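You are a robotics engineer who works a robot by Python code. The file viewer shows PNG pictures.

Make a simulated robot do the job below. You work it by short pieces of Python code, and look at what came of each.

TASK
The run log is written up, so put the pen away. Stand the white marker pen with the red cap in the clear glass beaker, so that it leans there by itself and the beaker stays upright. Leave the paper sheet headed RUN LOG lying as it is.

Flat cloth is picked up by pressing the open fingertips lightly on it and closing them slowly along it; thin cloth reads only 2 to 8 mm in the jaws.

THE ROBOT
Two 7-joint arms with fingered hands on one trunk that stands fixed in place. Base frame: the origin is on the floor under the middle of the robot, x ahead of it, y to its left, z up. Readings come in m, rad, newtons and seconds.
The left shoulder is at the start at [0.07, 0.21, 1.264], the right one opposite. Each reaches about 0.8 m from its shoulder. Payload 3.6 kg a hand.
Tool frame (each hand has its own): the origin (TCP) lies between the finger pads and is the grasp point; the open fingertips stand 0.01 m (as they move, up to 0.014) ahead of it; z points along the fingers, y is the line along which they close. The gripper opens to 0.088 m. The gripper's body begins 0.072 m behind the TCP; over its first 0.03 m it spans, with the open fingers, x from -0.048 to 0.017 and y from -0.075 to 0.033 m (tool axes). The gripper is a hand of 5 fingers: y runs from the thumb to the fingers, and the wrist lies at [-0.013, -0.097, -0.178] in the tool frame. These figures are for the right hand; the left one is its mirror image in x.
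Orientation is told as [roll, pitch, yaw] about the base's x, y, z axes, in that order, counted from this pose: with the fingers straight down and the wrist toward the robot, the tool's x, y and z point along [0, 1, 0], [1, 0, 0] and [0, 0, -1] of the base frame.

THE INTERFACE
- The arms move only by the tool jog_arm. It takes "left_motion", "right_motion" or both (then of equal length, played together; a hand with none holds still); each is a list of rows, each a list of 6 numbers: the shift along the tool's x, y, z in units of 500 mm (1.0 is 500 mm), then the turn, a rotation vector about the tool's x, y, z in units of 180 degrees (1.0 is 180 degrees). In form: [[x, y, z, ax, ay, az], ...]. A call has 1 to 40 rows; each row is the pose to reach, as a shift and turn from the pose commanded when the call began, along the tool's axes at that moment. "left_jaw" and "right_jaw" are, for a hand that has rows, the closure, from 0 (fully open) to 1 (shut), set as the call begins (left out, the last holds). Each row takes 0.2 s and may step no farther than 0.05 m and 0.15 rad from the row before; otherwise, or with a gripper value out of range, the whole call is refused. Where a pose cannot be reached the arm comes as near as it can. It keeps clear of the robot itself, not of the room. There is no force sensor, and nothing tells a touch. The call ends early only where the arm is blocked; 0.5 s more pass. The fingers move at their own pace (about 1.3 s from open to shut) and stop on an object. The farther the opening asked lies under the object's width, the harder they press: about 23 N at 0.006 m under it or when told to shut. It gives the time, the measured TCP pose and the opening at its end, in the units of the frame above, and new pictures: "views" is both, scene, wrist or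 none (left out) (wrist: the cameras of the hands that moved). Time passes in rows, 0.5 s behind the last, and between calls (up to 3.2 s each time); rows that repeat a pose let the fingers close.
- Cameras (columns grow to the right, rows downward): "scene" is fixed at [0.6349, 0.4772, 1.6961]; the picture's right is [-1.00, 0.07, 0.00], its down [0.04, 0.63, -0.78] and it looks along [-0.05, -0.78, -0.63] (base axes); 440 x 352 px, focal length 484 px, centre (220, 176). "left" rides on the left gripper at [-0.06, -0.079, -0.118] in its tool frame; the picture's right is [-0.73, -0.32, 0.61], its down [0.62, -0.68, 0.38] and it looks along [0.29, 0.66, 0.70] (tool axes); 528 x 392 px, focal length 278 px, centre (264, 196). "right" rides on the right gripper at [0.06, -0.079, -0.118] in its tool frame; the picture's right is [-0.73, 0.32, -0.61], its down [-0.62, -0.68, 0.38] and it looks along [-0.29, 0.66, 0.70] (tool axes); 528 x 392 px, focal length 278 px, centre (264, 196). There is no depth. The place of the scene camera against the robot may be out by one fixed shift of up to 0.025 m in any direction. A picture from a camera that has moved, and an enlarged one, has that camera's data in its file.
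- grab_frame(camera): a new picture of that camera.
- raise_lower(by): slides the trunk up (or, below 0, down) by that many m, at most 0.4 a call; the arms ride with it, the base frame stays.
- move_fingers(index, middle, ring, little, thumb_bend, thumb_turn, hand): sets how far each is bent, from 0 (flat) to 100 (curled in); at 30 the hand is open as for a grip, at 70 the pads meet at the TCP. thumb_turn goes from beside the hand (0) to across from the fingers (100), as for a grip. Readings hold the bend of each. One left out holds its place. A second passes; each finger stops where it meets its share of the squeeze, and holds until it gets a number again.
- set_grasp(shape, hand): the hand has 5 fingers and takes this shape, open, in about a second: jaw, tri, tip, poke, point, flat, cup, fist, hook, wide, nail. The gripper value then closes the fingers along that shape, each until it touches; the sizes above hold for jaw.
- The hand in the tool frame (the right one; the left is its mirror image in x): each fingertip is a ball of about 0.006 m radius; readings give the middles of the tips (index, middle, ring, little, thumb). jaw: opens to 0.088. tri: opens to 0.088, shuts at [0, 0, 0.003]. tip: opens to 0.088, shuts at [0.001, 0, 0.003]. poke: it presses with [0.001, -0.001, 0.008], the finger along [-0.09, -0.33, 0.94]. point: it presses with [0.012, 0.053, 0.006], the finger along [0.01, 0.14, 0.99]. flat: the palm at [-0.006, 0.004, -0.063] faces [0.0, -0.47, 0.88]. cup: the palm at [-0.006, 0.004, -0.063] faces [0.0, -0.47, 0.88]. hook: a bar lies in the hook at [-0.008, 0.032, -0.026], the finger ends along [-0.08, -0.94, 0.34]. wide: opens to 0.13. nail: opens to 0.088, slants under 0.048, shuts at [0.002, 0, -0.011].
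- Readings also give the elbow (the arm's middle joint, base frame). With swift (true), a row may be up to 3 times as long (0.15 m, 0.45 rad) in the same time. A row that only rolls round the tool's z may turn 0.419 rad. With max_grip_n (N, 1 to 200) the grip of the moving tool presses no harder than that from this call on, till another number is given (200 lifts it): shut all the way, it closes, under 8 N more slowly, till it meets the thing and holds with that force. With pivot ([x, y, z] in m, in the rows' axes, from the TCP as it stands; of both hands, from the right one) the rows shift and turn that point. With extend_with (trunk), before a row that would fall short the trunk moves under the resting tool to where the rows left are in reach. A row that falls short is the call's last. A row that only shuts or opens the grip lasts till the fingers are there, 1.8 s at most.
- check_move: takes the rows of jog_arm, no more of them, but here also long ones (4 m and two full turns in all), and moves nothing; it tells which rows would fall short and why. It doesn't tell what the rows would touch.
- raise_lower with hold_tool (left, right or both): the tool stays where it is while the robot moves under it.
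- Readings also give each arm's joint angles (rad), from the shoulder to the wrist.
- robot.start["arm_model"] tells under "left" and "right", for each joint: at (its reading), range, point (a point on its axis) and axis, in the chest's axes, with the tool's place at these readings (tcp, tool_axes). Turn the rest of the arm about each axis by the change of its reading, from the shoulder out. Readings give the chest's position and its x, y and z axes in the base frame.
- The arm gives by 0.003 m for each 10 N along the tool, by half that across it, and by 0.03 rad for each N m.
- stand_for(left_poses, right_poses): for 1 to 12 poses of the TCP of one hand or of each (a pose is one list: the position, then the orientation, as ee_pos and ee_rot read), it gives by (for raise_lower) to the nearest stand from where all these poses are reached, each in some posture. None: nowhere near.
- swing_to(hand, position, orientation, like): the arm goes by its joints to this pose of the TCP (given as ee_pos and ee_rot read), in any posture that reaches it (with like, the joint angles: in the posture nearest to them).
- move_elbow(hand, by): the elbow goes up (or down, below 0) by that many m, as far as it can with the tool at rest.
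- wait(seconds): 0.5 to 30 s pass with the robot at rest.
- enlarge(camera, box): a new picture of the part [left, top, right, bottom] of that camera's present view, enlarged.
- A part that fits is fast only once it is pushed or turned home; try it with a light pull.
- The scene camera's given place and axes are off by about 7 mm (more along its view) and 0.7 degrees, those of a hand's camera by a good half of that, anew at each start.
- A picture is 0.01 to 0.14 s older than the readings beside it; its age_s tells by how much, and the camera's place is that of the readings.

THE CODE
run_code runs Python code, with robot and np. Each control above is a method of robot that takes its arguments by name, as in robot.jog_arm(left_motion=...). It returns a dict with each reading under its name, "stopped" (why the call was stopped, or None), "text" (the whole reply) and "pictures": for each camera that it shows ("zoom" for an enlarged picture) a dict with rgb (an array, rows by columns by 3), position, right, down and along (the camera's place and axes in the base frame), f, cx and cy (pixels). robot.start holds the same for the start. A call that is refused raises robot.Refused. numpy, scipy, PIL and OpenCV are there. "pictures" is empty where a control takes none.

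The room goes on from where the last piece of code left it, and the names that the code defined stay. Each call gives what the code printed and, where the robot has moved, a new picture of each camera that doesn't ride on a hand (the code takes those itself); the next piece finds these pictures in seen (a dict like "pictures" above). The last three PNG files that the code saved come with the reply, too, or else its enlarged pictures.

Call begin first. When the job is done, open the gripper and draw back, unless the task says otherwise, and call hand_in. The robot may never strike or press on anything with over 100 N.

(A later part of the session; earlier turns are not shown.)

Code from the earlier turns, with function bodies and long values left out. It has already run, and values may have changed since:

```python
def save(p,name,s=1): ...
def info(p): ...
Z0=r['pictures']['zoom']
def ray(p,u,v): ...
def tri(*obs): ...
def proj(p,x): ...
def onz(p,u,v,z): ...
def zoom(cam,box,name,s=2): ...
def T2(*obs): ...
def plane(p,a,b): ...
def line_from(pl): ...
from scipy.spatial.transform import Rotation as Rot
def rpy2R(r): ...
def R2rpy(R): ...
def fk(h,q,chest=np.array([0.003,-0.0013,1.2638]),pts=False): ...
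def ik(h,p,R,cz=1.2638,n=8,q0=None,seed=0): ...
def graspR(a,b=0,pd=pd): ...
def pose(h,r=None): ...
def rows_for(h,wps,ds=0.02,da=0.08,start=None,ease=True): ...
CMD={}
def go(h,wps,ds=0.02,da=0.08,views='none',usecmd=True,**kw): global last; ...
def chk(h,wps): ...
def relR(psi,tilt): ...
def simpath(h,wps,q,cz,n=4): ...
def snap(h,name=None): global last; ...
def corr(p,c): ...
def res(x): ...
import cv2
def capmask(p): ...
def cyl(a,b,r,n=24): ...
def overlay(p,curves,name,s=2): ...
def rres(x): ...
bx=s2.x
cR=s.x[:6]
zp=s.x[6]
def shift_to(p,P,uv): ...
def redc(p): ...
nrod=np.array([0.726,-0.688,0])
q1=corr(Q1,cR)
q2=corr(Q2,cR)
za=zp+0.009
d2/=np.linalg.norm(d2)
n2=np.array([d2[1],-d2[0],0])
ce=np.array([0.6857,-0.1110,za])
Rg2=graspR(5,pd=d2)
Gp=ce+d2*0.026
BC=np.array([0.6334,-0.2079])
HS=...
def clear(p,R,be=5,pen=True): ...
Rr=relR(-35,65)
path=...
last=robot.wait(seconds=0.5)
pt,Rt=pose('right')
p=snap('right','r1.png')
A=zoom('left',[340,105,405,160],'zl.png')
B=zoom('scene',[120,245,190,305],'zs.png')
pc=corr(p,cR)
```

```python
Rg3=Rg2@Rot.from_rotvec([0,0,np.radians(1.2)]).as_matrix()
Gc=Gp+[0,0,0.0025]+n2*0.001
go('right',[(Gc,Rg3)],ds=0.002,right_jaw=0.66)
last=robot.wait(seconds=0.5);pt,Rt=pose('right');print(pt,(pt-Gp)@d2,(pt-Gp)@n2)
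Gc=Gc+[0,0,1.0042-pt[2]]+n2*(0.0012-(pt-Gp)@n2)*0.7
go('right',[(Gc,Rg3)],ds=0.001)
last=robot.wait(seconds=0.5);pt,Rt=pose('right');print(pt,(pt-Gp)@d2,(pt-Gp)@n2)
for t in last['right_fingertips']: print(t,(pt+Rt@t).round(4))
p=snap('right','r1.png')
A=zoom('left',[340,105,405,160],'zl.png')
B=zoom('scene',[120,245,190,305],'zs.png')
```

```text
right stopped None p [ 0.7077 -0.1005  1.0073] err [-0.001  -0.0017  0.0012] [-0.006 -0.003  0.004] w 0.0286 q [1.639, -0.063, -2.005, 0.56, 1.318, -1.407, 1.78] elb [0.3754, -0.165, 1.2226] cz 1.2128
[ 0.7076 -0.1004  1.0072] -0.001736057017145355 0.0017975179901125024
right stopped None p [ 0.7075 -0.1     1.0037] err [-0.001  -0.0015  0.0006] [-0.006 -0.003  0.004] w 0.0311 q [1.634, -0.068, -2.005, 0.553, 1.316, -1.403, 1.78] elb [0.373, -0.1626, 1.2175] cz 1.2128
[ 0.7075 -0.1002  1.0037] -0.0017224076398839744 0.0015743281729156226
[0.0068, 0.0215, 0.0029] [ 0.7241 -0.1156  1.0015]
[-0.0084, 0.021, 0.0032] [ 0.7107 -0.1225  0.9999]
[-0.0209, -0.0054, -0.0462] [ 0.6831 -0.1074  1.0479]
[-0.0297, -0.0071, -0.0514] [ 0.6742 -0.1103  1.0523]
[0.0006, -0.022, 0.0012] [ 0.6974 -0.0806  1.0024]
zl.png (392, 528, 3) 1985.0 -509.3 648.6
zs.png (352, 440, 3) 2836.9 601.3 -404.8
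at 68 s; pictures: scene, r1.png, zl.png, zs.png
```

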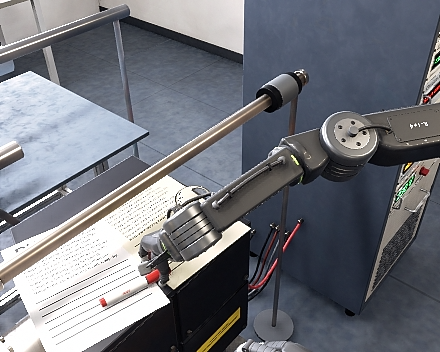

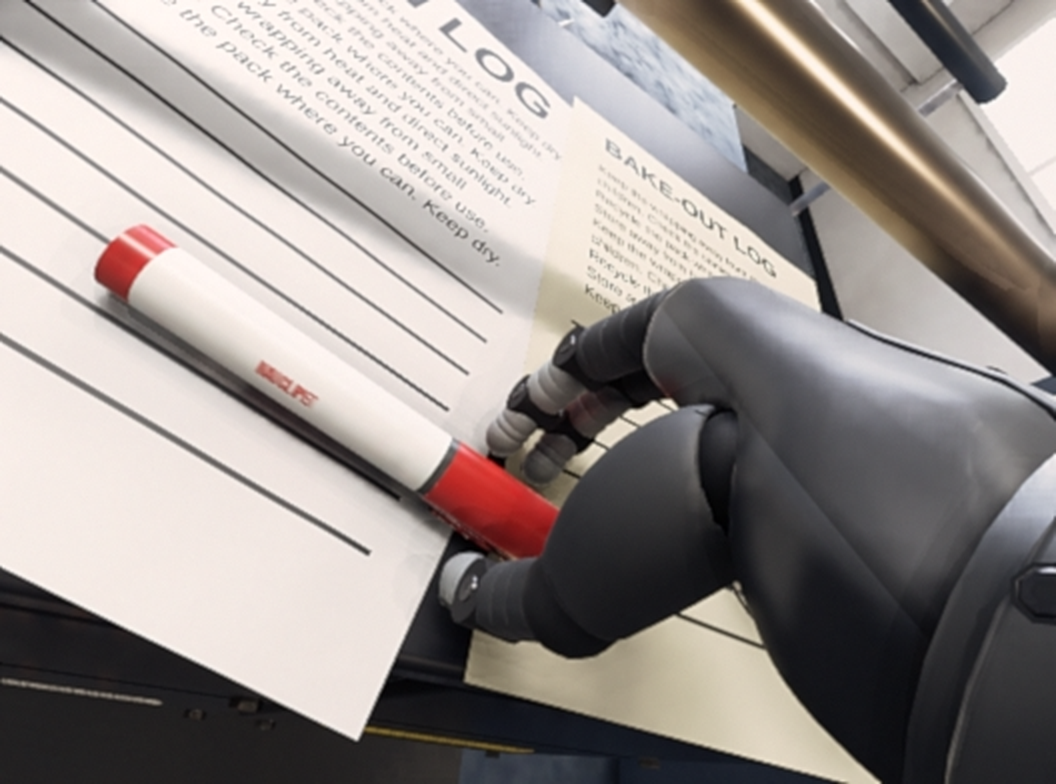

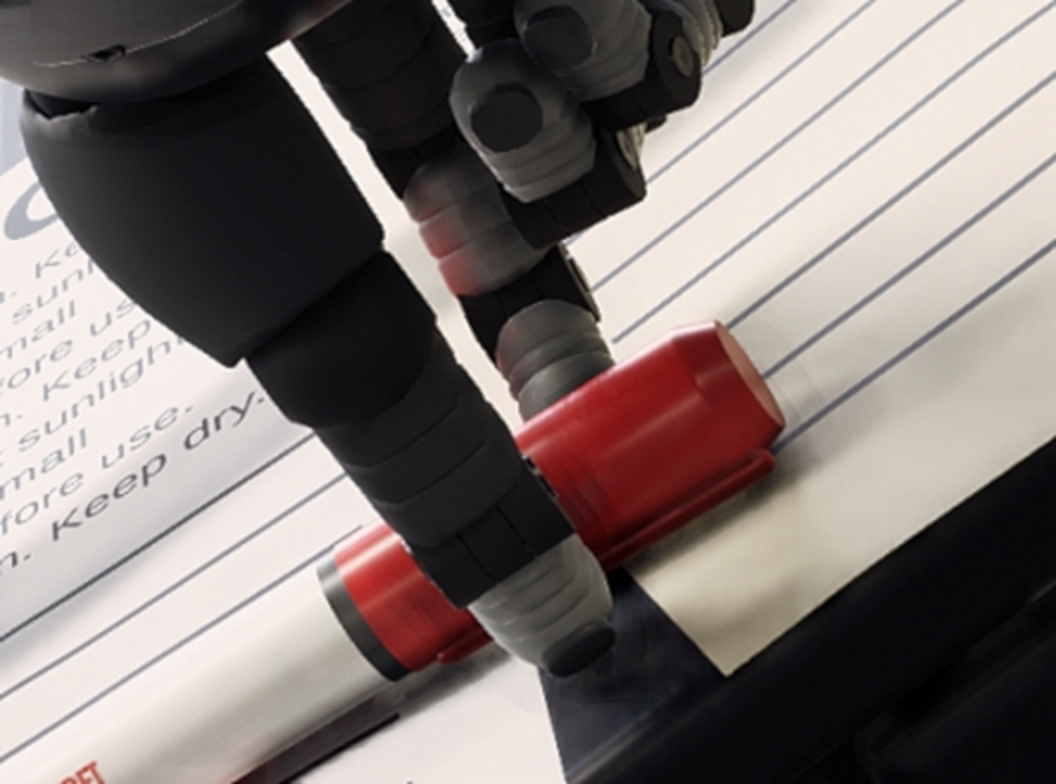

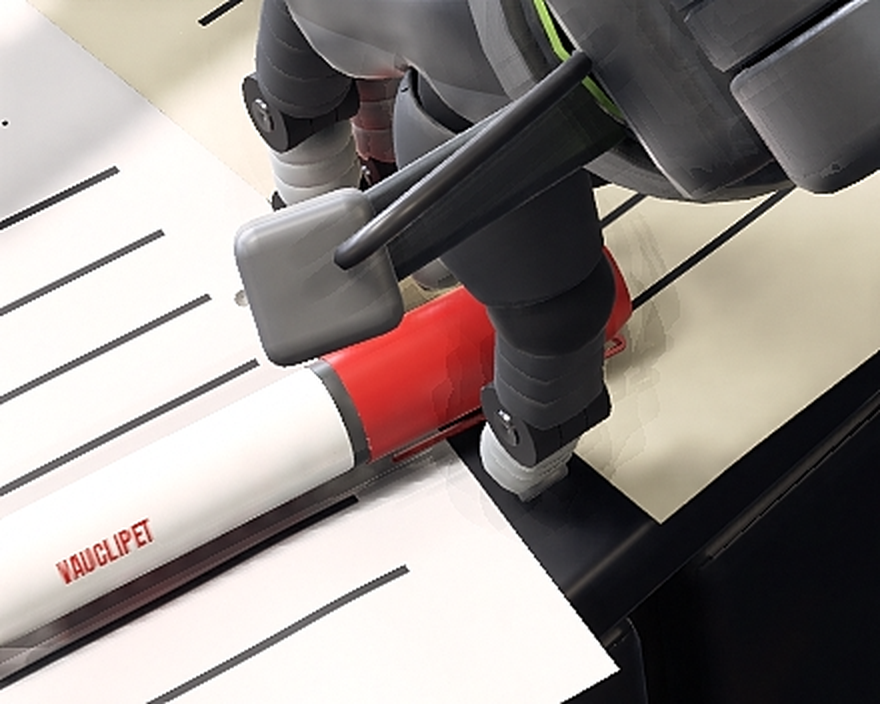

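```python
print('nail',T2((A,580,648),(B,545,486)))
def tailtool(p,ptR):
    pt,Rt=ptR;pc=corr(p,cR);l,st,ce_=capmask(p)
    c=[(ce_[i]+.5,int(st[i,4])) for i in range(1,len(ce_)) if st[i,4]>80]
    best=None
    for uv,ar in c:
        o,d=ray(pc,*uv);o=Rt.T@(o-pt);d=Rt.T@d
        if d[1]<=0.02: continue
        P=o+d*(0-o[1])/d[1]
        if 0.085<np.linalg.norm(P)<0.14: best=(uv.round(1),ar,P.round(4),round(float(np.degrees(np.arctan2(P[2]-0.002,P[0]))),1))
    return best
def look():
    p=robot.grab_frame(camera='right')['pictures']['right'];return p,tailtool(p,pose('right'))
print('before',tailtool(p,pose('right')))
r=robot.jog_arm(right_motion=[[0]*6]*4,right_jaw=0.92,max_grip_n=8);last=r
print(r['t'],r['right_gripper_width'],r['right_fingertips'][:2],r['right_fingertips'][4]);p,t_=look();print(t_);save(p,'r1.png',2)
go('right',[(Gc+[0,0,0.015],Rg3)],ds=0.005);p,t_=look();print(last['t'],t_)
last=robot.wait(seconds=2);p,t_=look();print(last['t'],t_,last['right_gripper_width']);save(p,'r2.png',2)
A=zoom('left',[300,90,410,190],'zl.png')
```

```text
nail (array([ 0.698 , -0.0856,  0.9925]), [0.001, 0.001])
before (array([ 64.7, 128.6]), 632, array([0.1085, 0.    , 0.0121]), 5.3)
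70.0 0.0152 [[0.007, 0.0117, 0.0031], [-0.0062, 0.0121, 0.0029]] [-0.0004, -0.0138, 0.0023]
(array([ 63.8, 128.6]), 634, array([0.1088, 0.    , 0.0127]), 5.6)
right stopped None p [ 0.7098 -0.0997  1.018 ] err [ 0.0013 -0.0012 -0.0001] [-0.006 -0.003  0.004] w 0.0151 q [1.651, -0.075, -1.991, 0.532, 1.318, -1.421, 1.752] elb [0.3755, -0.161, 1.2246] cz 1.2128
71.1 (array([ 64. , 131.4]), 584, array([0.1074, 0.    , 0.0155]), 7.2)
73.1 (array([ 64. , 131.3]), 638, array([0.1075, 0.    , 0.0153]), 7.0) 0.0151
zl.png (392, 528, 3) 1091.7 -92.7 415.5
at 73 s; pictures: scene, r1.png, r2.png, zl.png
```

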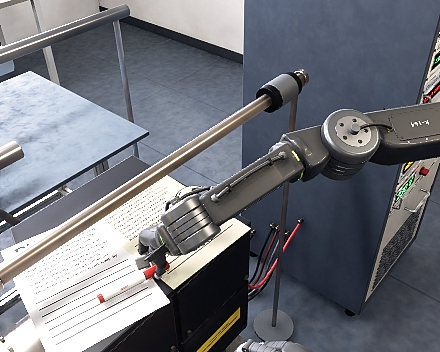

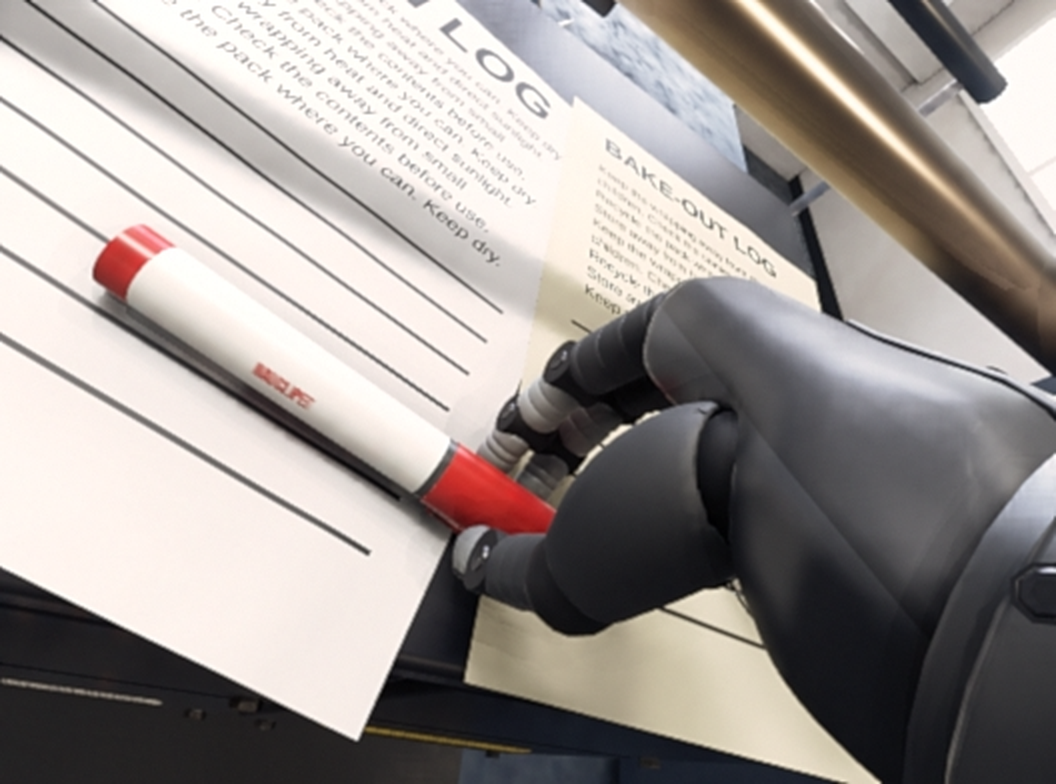

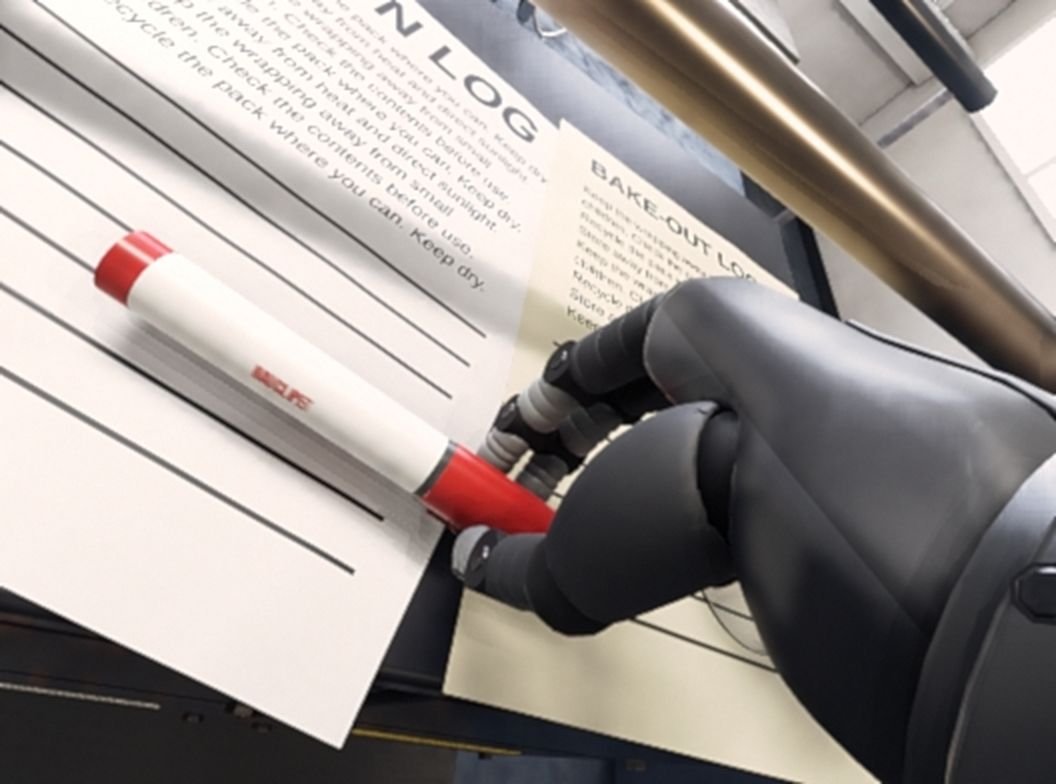

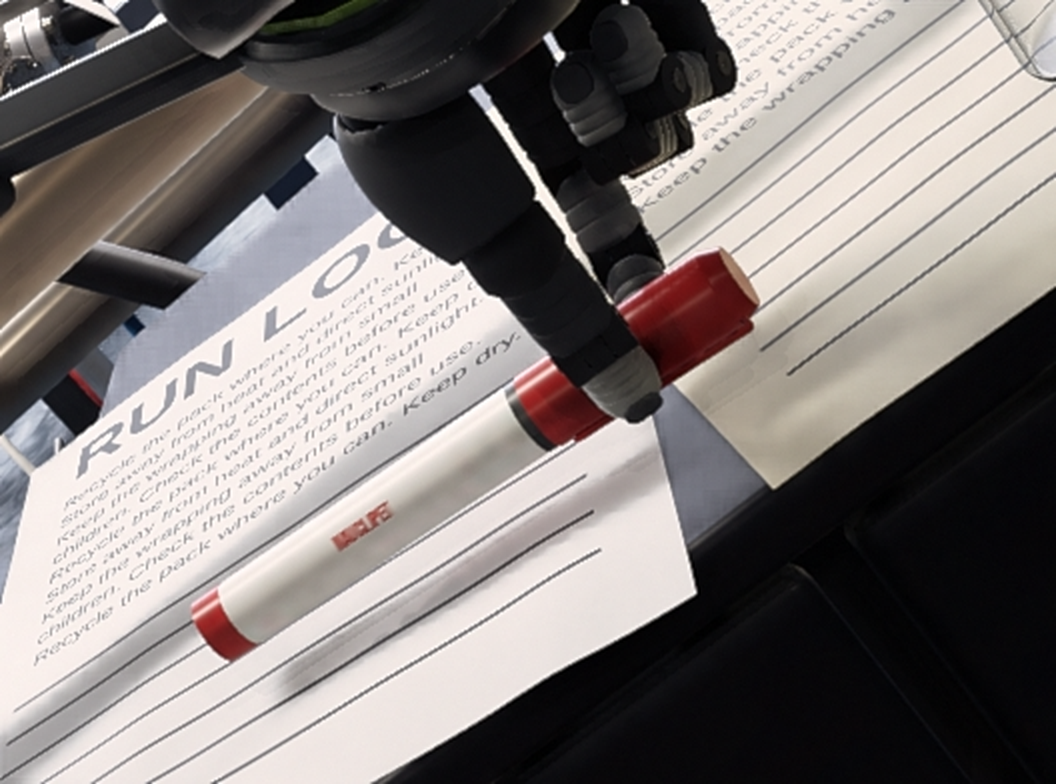

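```python
go('right',[path[2],path[3]],ds=0.015,da=0.085);p,t_=look();print(last['t'],t_)
hh=np.array([np.cos(np.radians(-35)),np.sin(np.radians(-35)),0])
TT=np.array([0.110,0,0.015])
if t_ and abs(t_[3]-7)<5 and last['right_gripper_width']>0.013:
    Ph=np.r_[BC,1.108]-Rr@TT;print(Ph)
    go('right',[(np.array([0.70,-0.135,Ph[2]+0.003]),Rr),(Ph,Rr)],ds=0.015);p,t_=look();print(last['t'],t_)
PH=p;PHpose=pose('right');pt,Rt=PHpose
bc=cyl([bx[0],bx[1],0.993],bx[:3],bx[3],48)
overlay(corr(p,cR),bc+cyl(pt+Rt@[0.02,0,0.004],pt+Rt@TT,0.0085),'r1.png')
A=zoom('left',[340,0,500,119],'zl.png')
B=zoom('scene',[120,120,270,255],'zs.png')
```

```text
right stopped None p [ 0.7113 -0.1169  1.1496] err [ 0.0013 -0.0019 -0.0004] [0.001 0.003 0.   ] w 0.014 q [2.049, 0.419, -2.175, 1.562, 0.609, -0.785, 0.438] elb [0.3345, -0.3146, 1.3274] cz 1.2078
79.7 (array([ 65.1, 135. ]), 524, array([0.1059, 0.    , 0.0188]), 9.0)
[ 0.66034469 -0.22676687  1.21403313]
right stopped None p [ 0.6594 -0.2299  1.2129] err [-0.0009 -0.0031 -0.0011] [0.001 0.003 0.   ] w 0.0135 q [2.258, 0.805, -2.182, 1.817, 0.75, -0.737, 0.155] elb [0.2598, -0.4138, 1.3378] cz 1.2068
82.8 (array([ 62.6, 137.7]), 567, array([0.107 , 0.    , 0.0208]), 10.0)
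zl.png (392, 528, 3) 917.4 -249.9 645.6
zs.png (352, 440, 3) 1260.8 285.2 146.0
at 83 s; pictures: scene, r1.png, zl.png, zs.png
```

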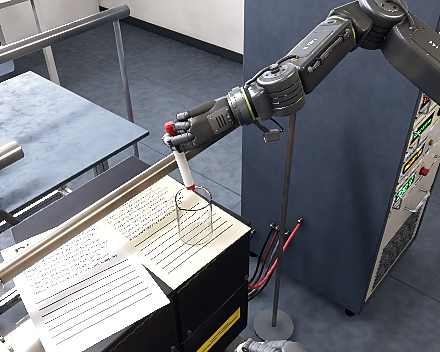

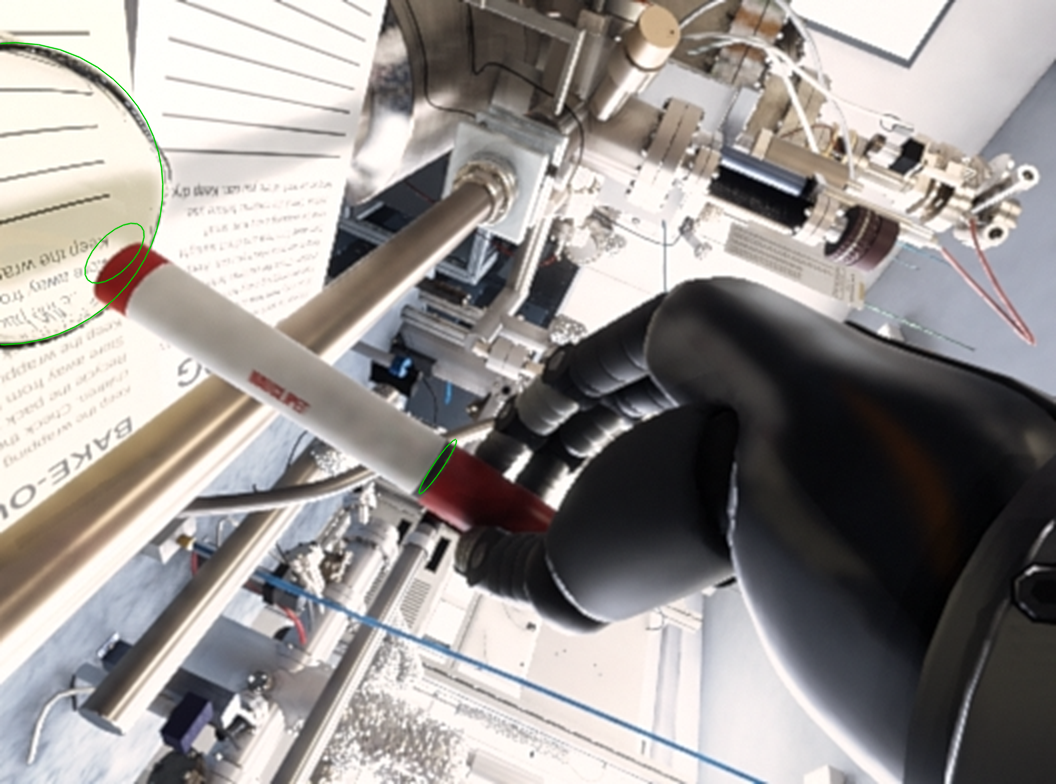

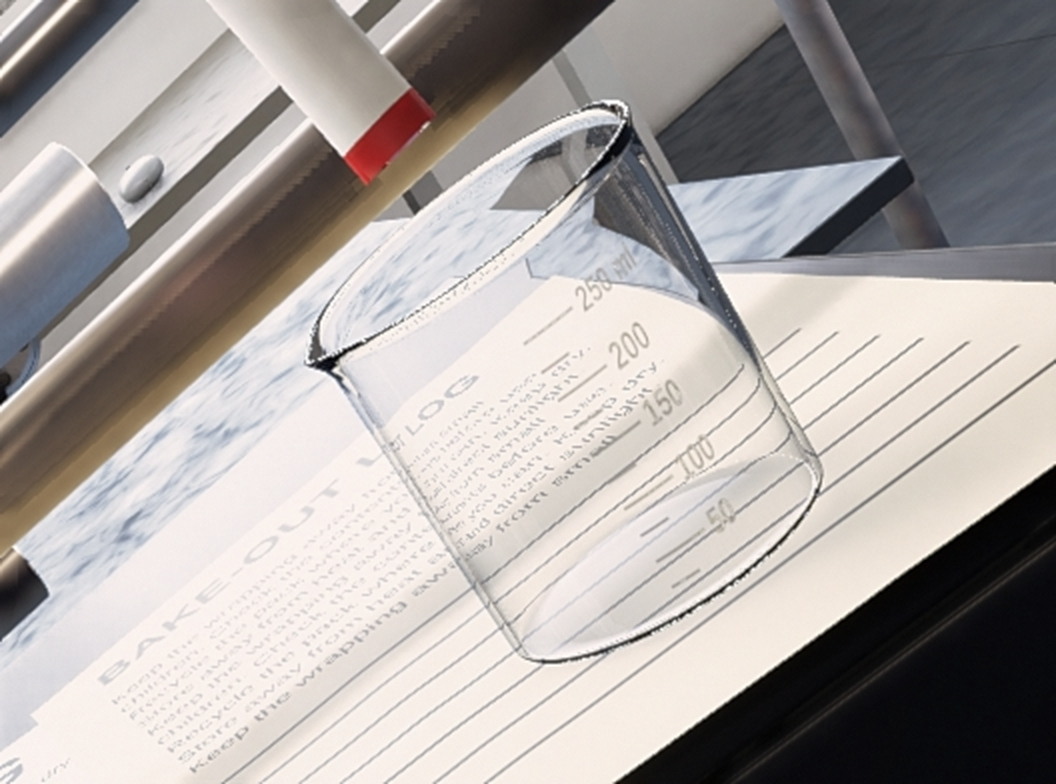

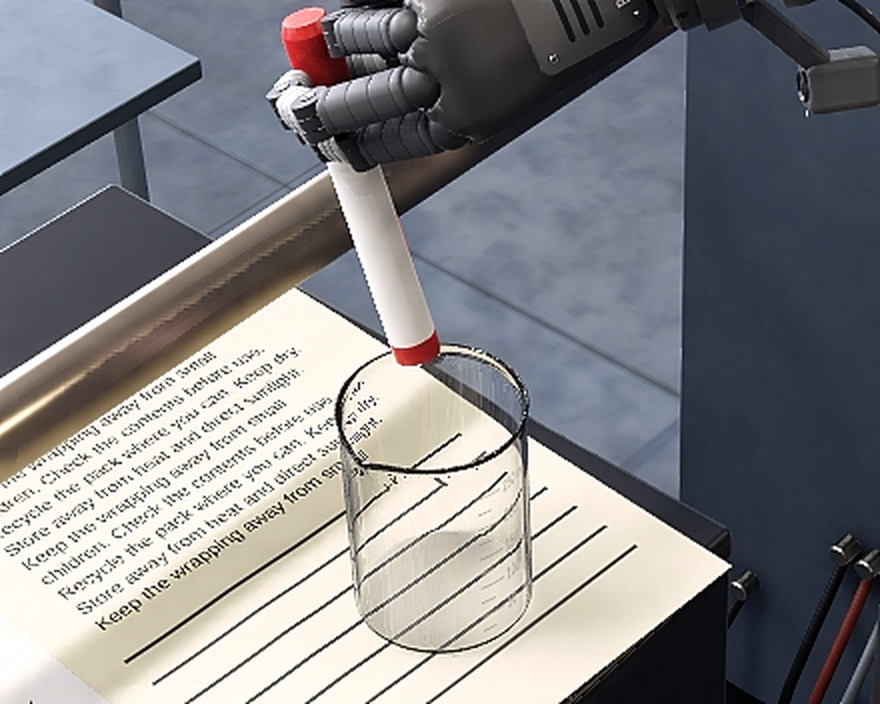

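```python
ta=T2((A,393,141),(B,417,351));rc=T2((A,468,236),(B,433,408));rel=ta[0]-rc[0];print(ta,rc,rel)
p,t_=look();print(t_)
pt,Rt=pose('right');tail_now=pt+Rt@np.array([0.109,0,0.021]);print('kin rel',(tail_now-bx[:3]).round(4))
relm=(rel+tail_now-bx[:3])/2
if t_ and np.linalg.norm(relm[:2])<0.015:
    P0=CMD['right'][0];base=P0-np.r_[relm[:2],0]
    P1=base+[0,0,-relm[2]-0.01];P2=base-0.011*hh+[0,0,-relm[2]-(1.0856-1.0035)];print(P1,P2)
    go('right',[(P1,Rr),(P2,Rr)],ds=0.011);p,t_=look();print(last['t'],t_)
    save(p,'r1.png',2)
    A=zoom('left',[340,0,500,119],'zl.png')
    B=zoom('scene',[130,140,260,255],'zs.png')
```

```text
(array([ 0.6417, -0.2236,  1.1086]), [0.0021, 0.0021]) (array([ 0.6372, -0.2217,  1.0819]), [0.0015, 0.0015]) [ 0.0045 -0.0019  0.0267]
(array([ 62.6, 137.8]), 564, array([0.107 , 0.    , 0.0208]), 10.0)
kin rel [ 0.0036 -0.0064  0.0197]
[ 0.65628284 -0.22260588  1.18082864] [ 0.64727217 -0.21629654  1.10872864]
right stopped None p [ 0.648  -0.2169  1.1094] err [ 0.0007 -0.0006  0.0007] [0.001 0.003 0.   ] w 0.0135 q [1.983, 0.841, -2.129, 1.918, 0.367, -0.84, 0.396] elb [0.2832, -0.4203, 1.2833] cz 1.2068
86.4 (array([ 61.3, 137.5]), 549, array([0.1082, 0.    , 0.0228]), 10.9)
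zl.png (392, 528, 3) 917.4 -249.9 645.6
zs.png (352, 440, 3) 1480.1 296.5 110.2
at 86 s; pictures: scene, r1.png, zl.png, zs.png
```

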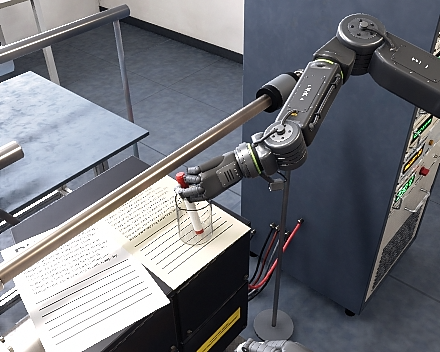

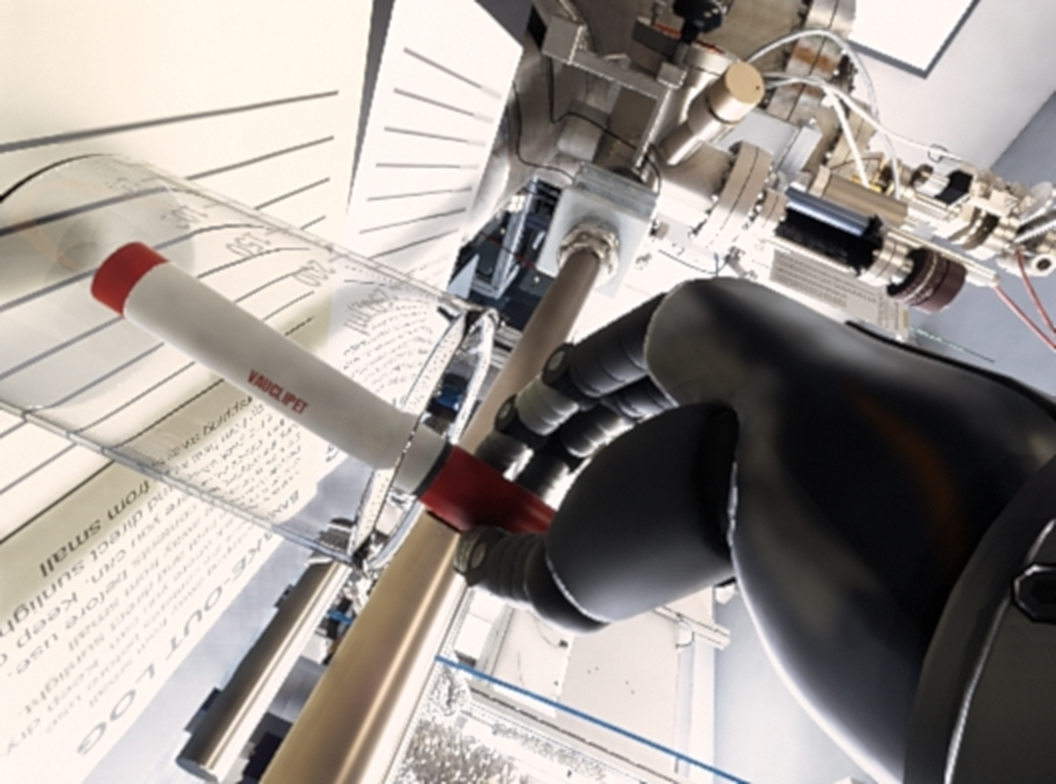

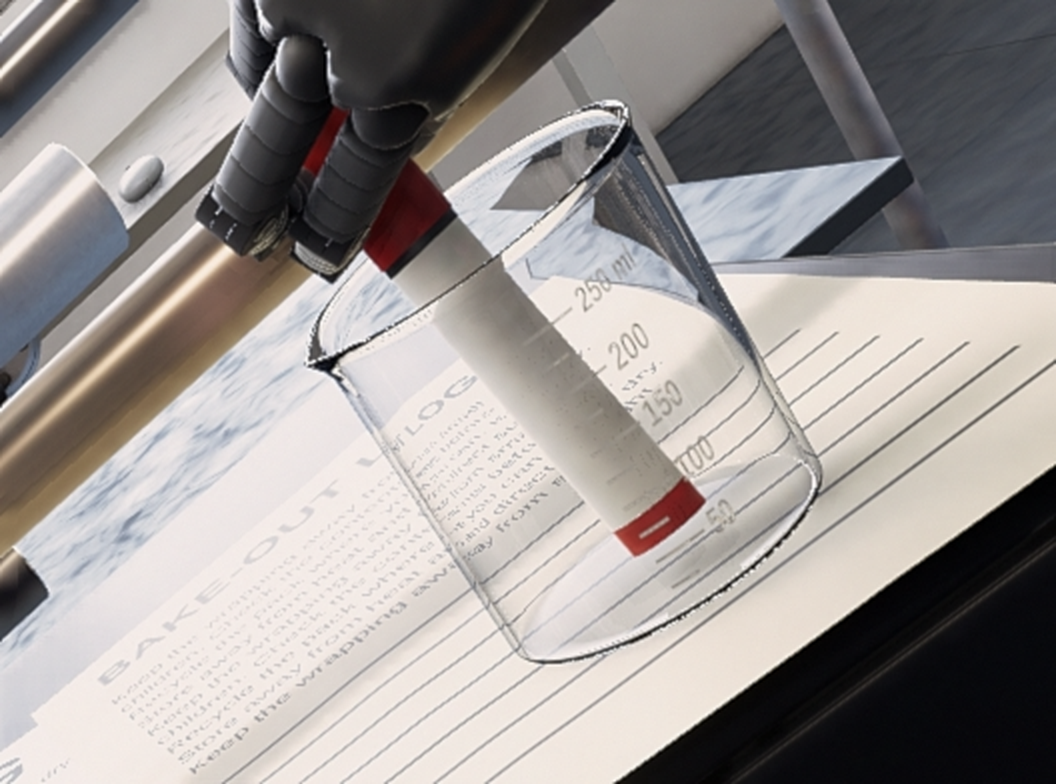

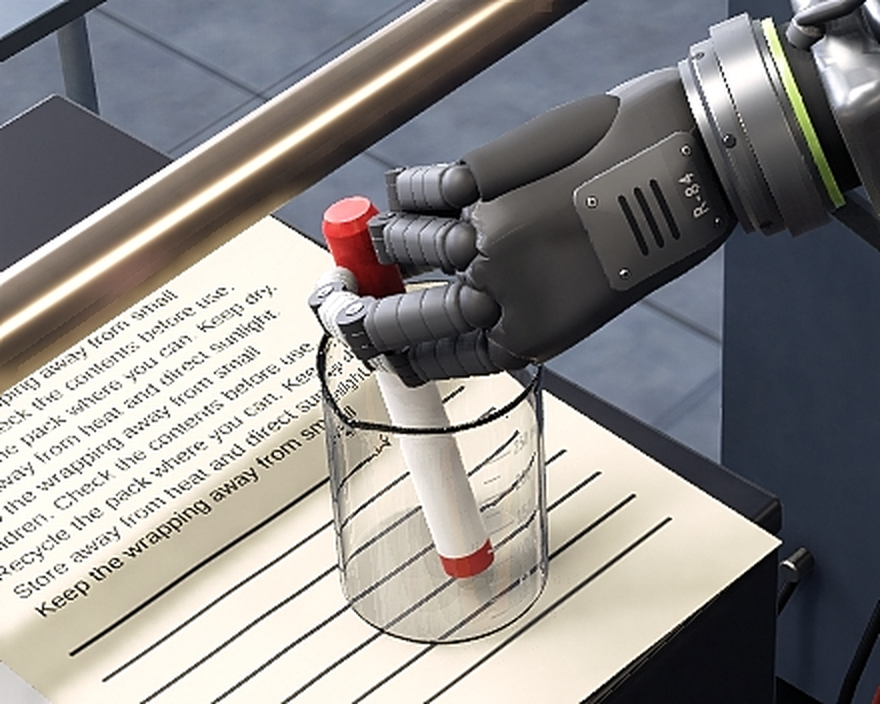

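```python
P3=CMD['right'][0]+[0,0,-0.004]
go('right',[(P3,Rr)],ds=0.002)
r=robot.jog_arm(right_motion=[[0]*6]*3,right_jaw=0.76);print(r['right_gripper_width'])
r=robot.jog_arm(right_motion=[[0]*6]*4,right_jaw=0.55);last=r;print(r['right_gripper_width'])
p=snap('right','r1.png')
A=zoom('left',[340,0,500,119],'zl.png')
B=zoom('scene',[130,140,260,255],'zs.png')
```

```text
right stopped None p [ 0.6479 -0.2159  1.1051] err [0.0006 0.0004 0.0004] [0.001 0.003 0.   ] w 0.0134 q [1.988, 0.833, -2.149, 1.916, 0.354, -0.834, 0.419] elb [0.2808, -0.4199, 1.2847] cz 1.2066
0.0203
0.0384
zl.png (392, 528, 3) 917.4 -249.9 645.6
zs.png (352, 440, 3) 1480.1 296.5 110.2
at 91 s; pictures: scene, r1.png, zl.png, zs.png
```

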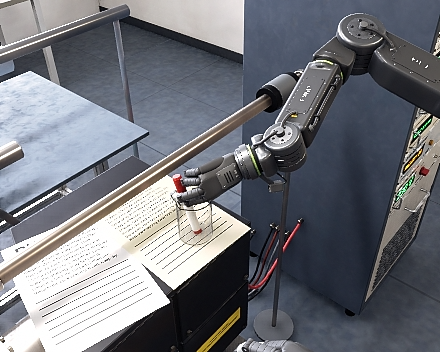

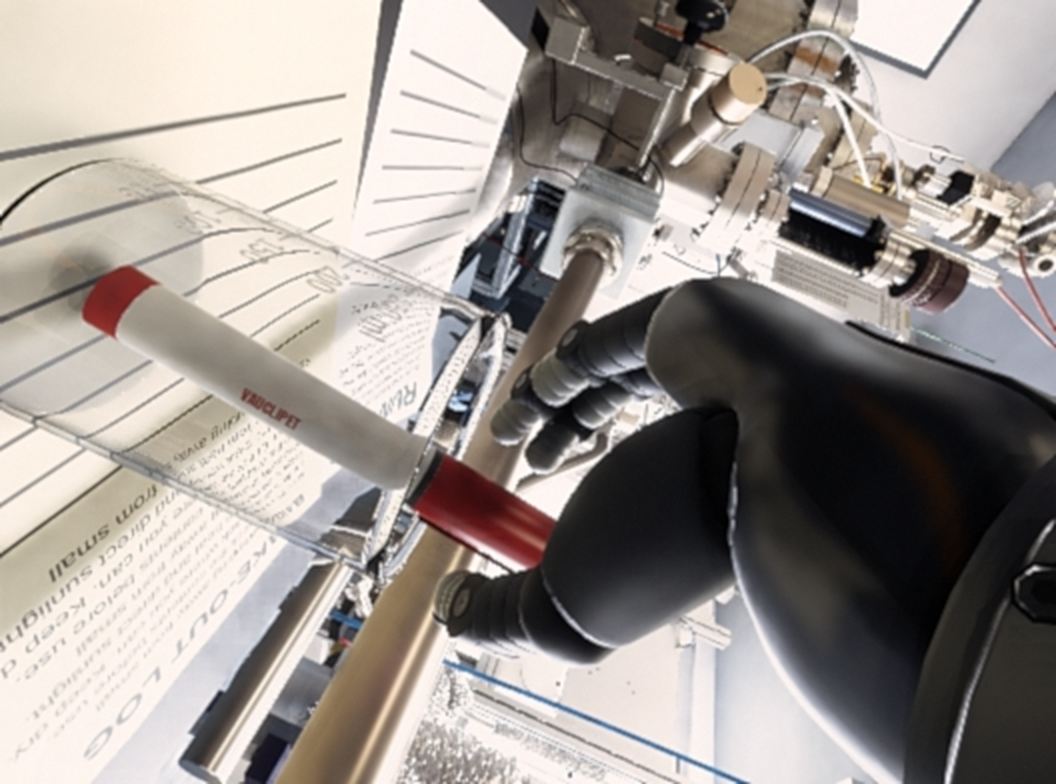

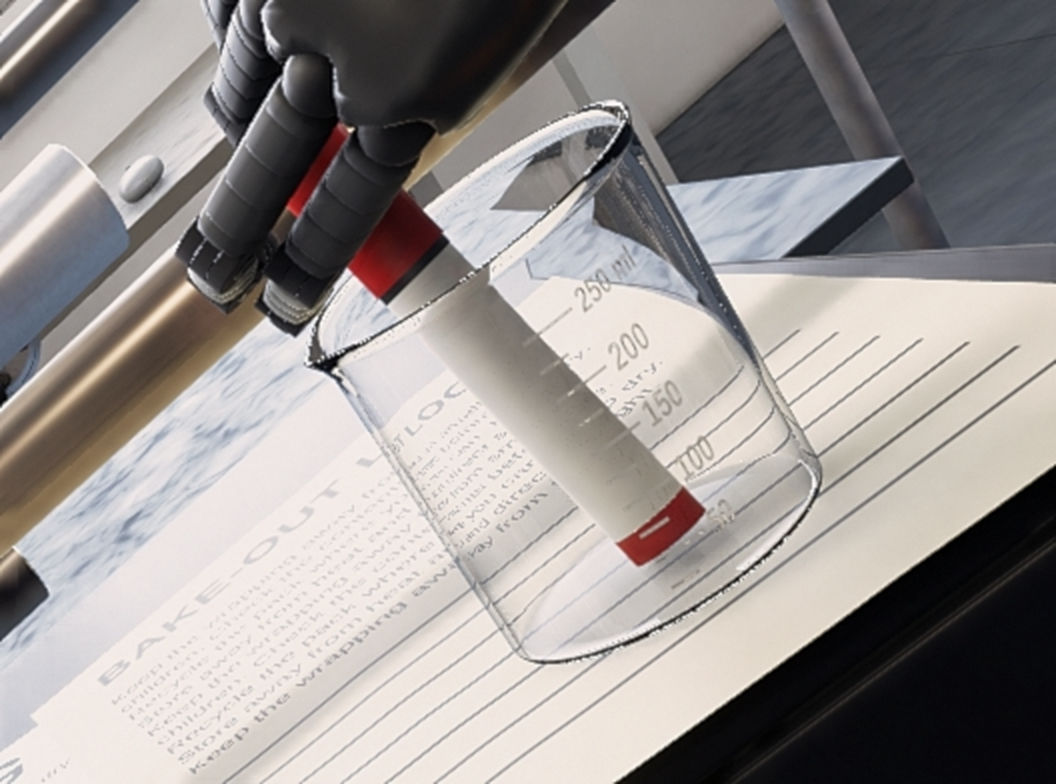

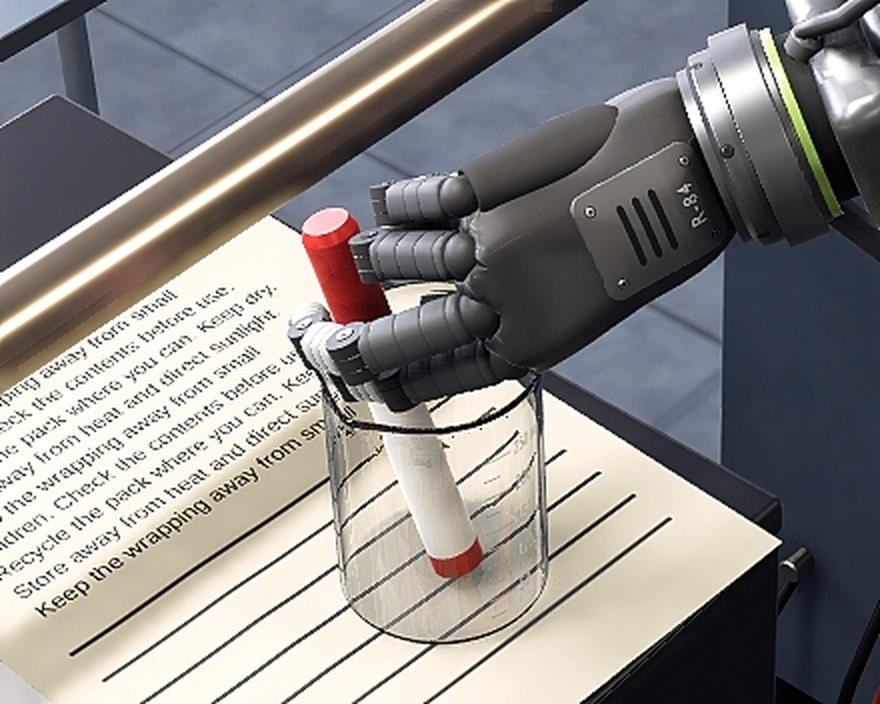

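```python
P4=P3+[0,0,0.006]-Rr[:,2]*0.008;P5=P4-Rr[:,2]*0.05+[0,0,0.01]
go('right',[(P4,Rr),(P5,Rr)],ds=0.008)
go('right',[(np.array([0.56,-0.18,1.22]),Rr)],ds=0.02,right_jaw=0.0)
last=robot.wait(seconds=3)
E=robot.enlarge(camera='scene',box=[0,132,275,352])['pictures']['zoom'];save(E,'e.png',2)
df=np.dstack([cv2.cvtColor(Z0['rgb'],cv2.COLOR_RGB2GRAY)]+[cv2.cvtColor(E['rgb'],cv2.COLOR_RGB2GRAY)]*2);save({'rgb':df},'d.png',2)
A=zoom('left',[340,0,500,119],'zl.png')
```

```text
right stopped None p [ 0.6048 -0.1863  1.1452] err [ 0.0006 -0.0002 -0.    ] [0.001 0.003 0.   ] w 0.0384 q [2.089, 0.833, -2.103, 2.089, 0.475, -0.995, 0.391] elb [0.2735, -0.4166, 1.3063] cz 1.2066
right stopped None p [ 0.5601 -0.1806  1.2194] err [ 0.0001 -0.0006 -0.0006] [0.001 0.003 0.   ] w 0.0788 q [2.307, 0.874, -2.058, 2.204, 0.733, -1.068, 0.281] elb [0.2404, -0.4286, 1.3489] cz 1.2094
zl.png (392, 528, 3) 917.4 -249.9 645.6
at 99 s; pictures: scene, e.png, d.png, zl.png
```

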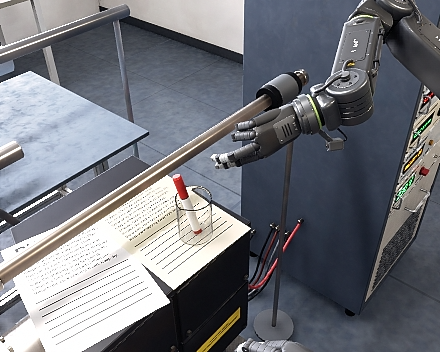

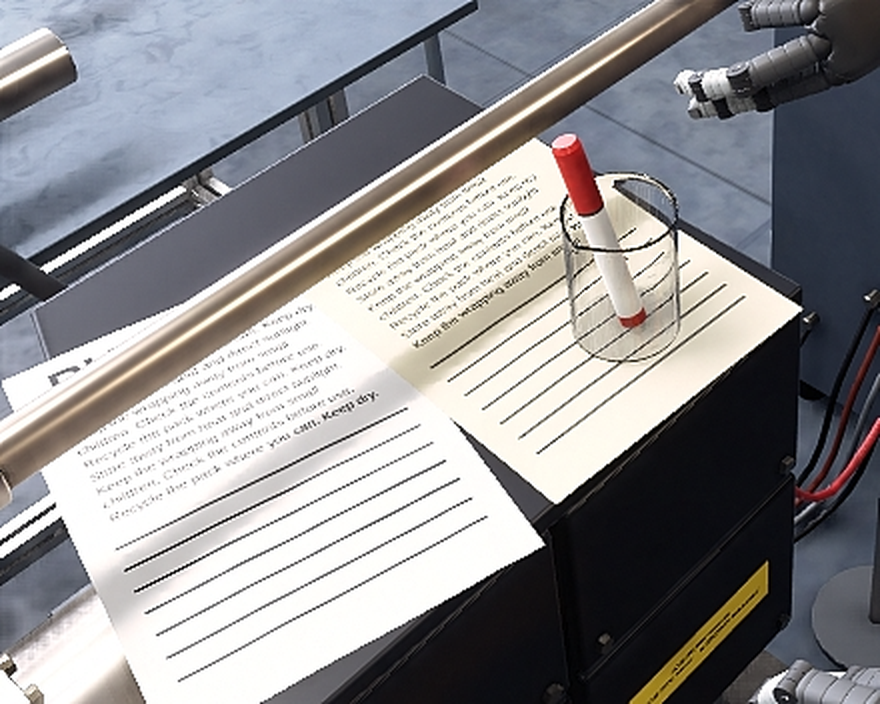

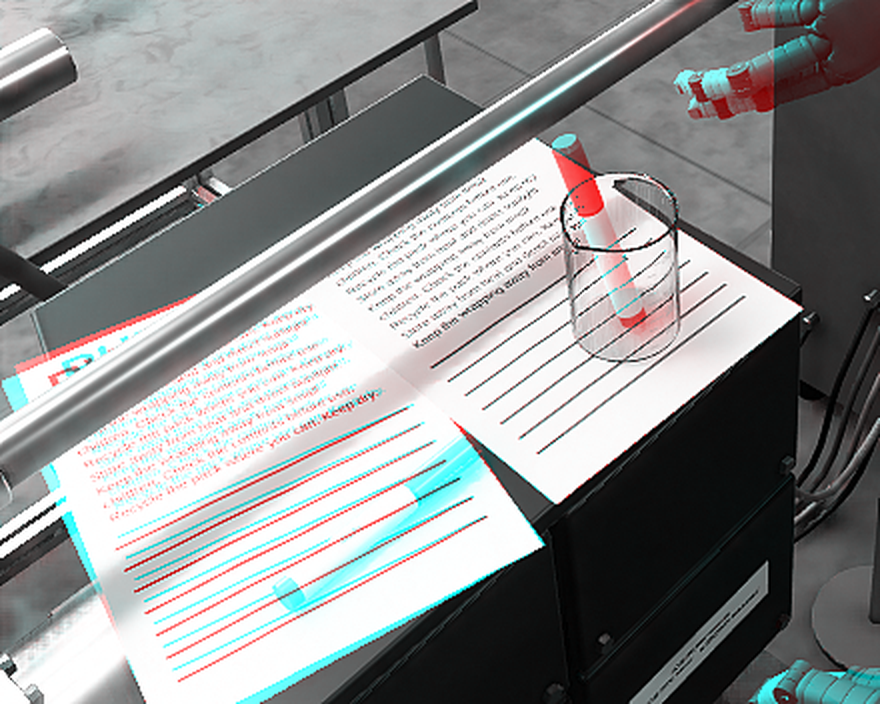

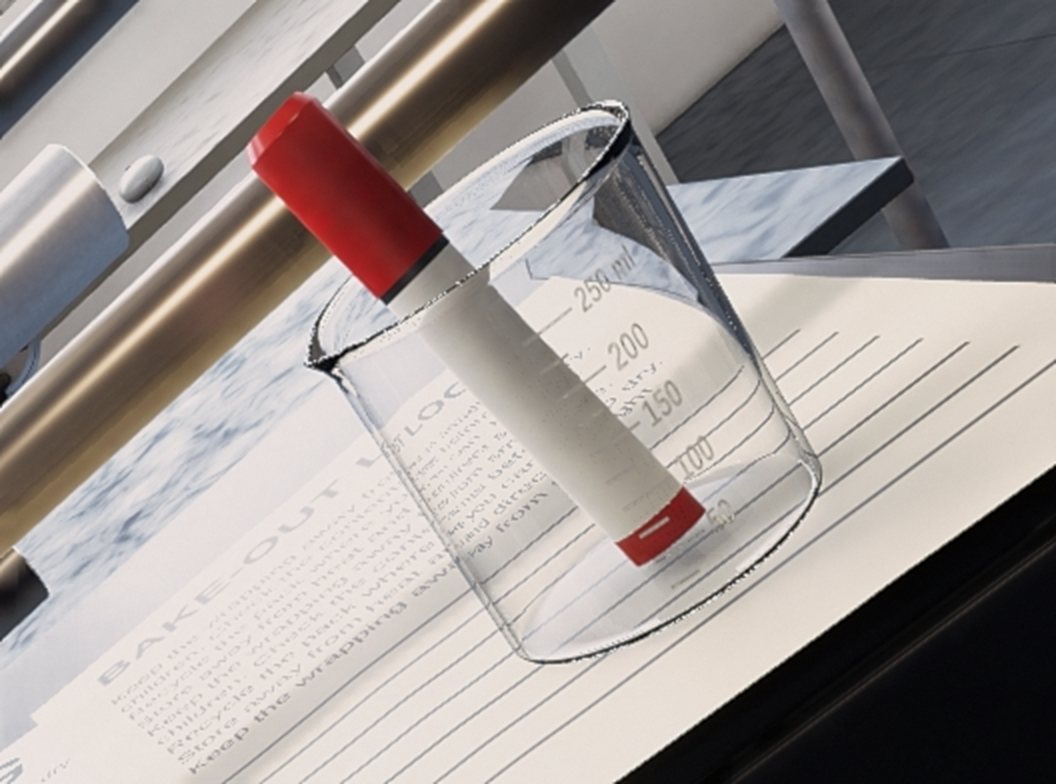

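```python
last=robot.wait(seconds=5)
A=zoom('left',[405,45,475,110],'zl.png')
B=zoom('scene',[160,168,230,250],'zs.png')
p=robot.grab_frame(camera='right')['pictures']['right'];uv=proj(corr(p,cR),[0.645,-0.215,1.06]);print(uv)
u0=int(np.clip(uv[0]-70,0,528-140));v0=int(np.clip(uv[1]-52,0,392-104))
C=zoom('right',[u0,v0,u0+140,v0+104],'zr.png')
```

```text
zl.png (392, 528, 3) 1679.6 -797.4 910.6
zs.png (352, 440, 3) 2075.8 327.3 34.3
[ 66.73948457 202.9761239 ]
zr.png (392, 528, 3) 1049.8 995.1 173.4
at 107 s; pictures: scene, zl.png, zs.png, zr.png
```

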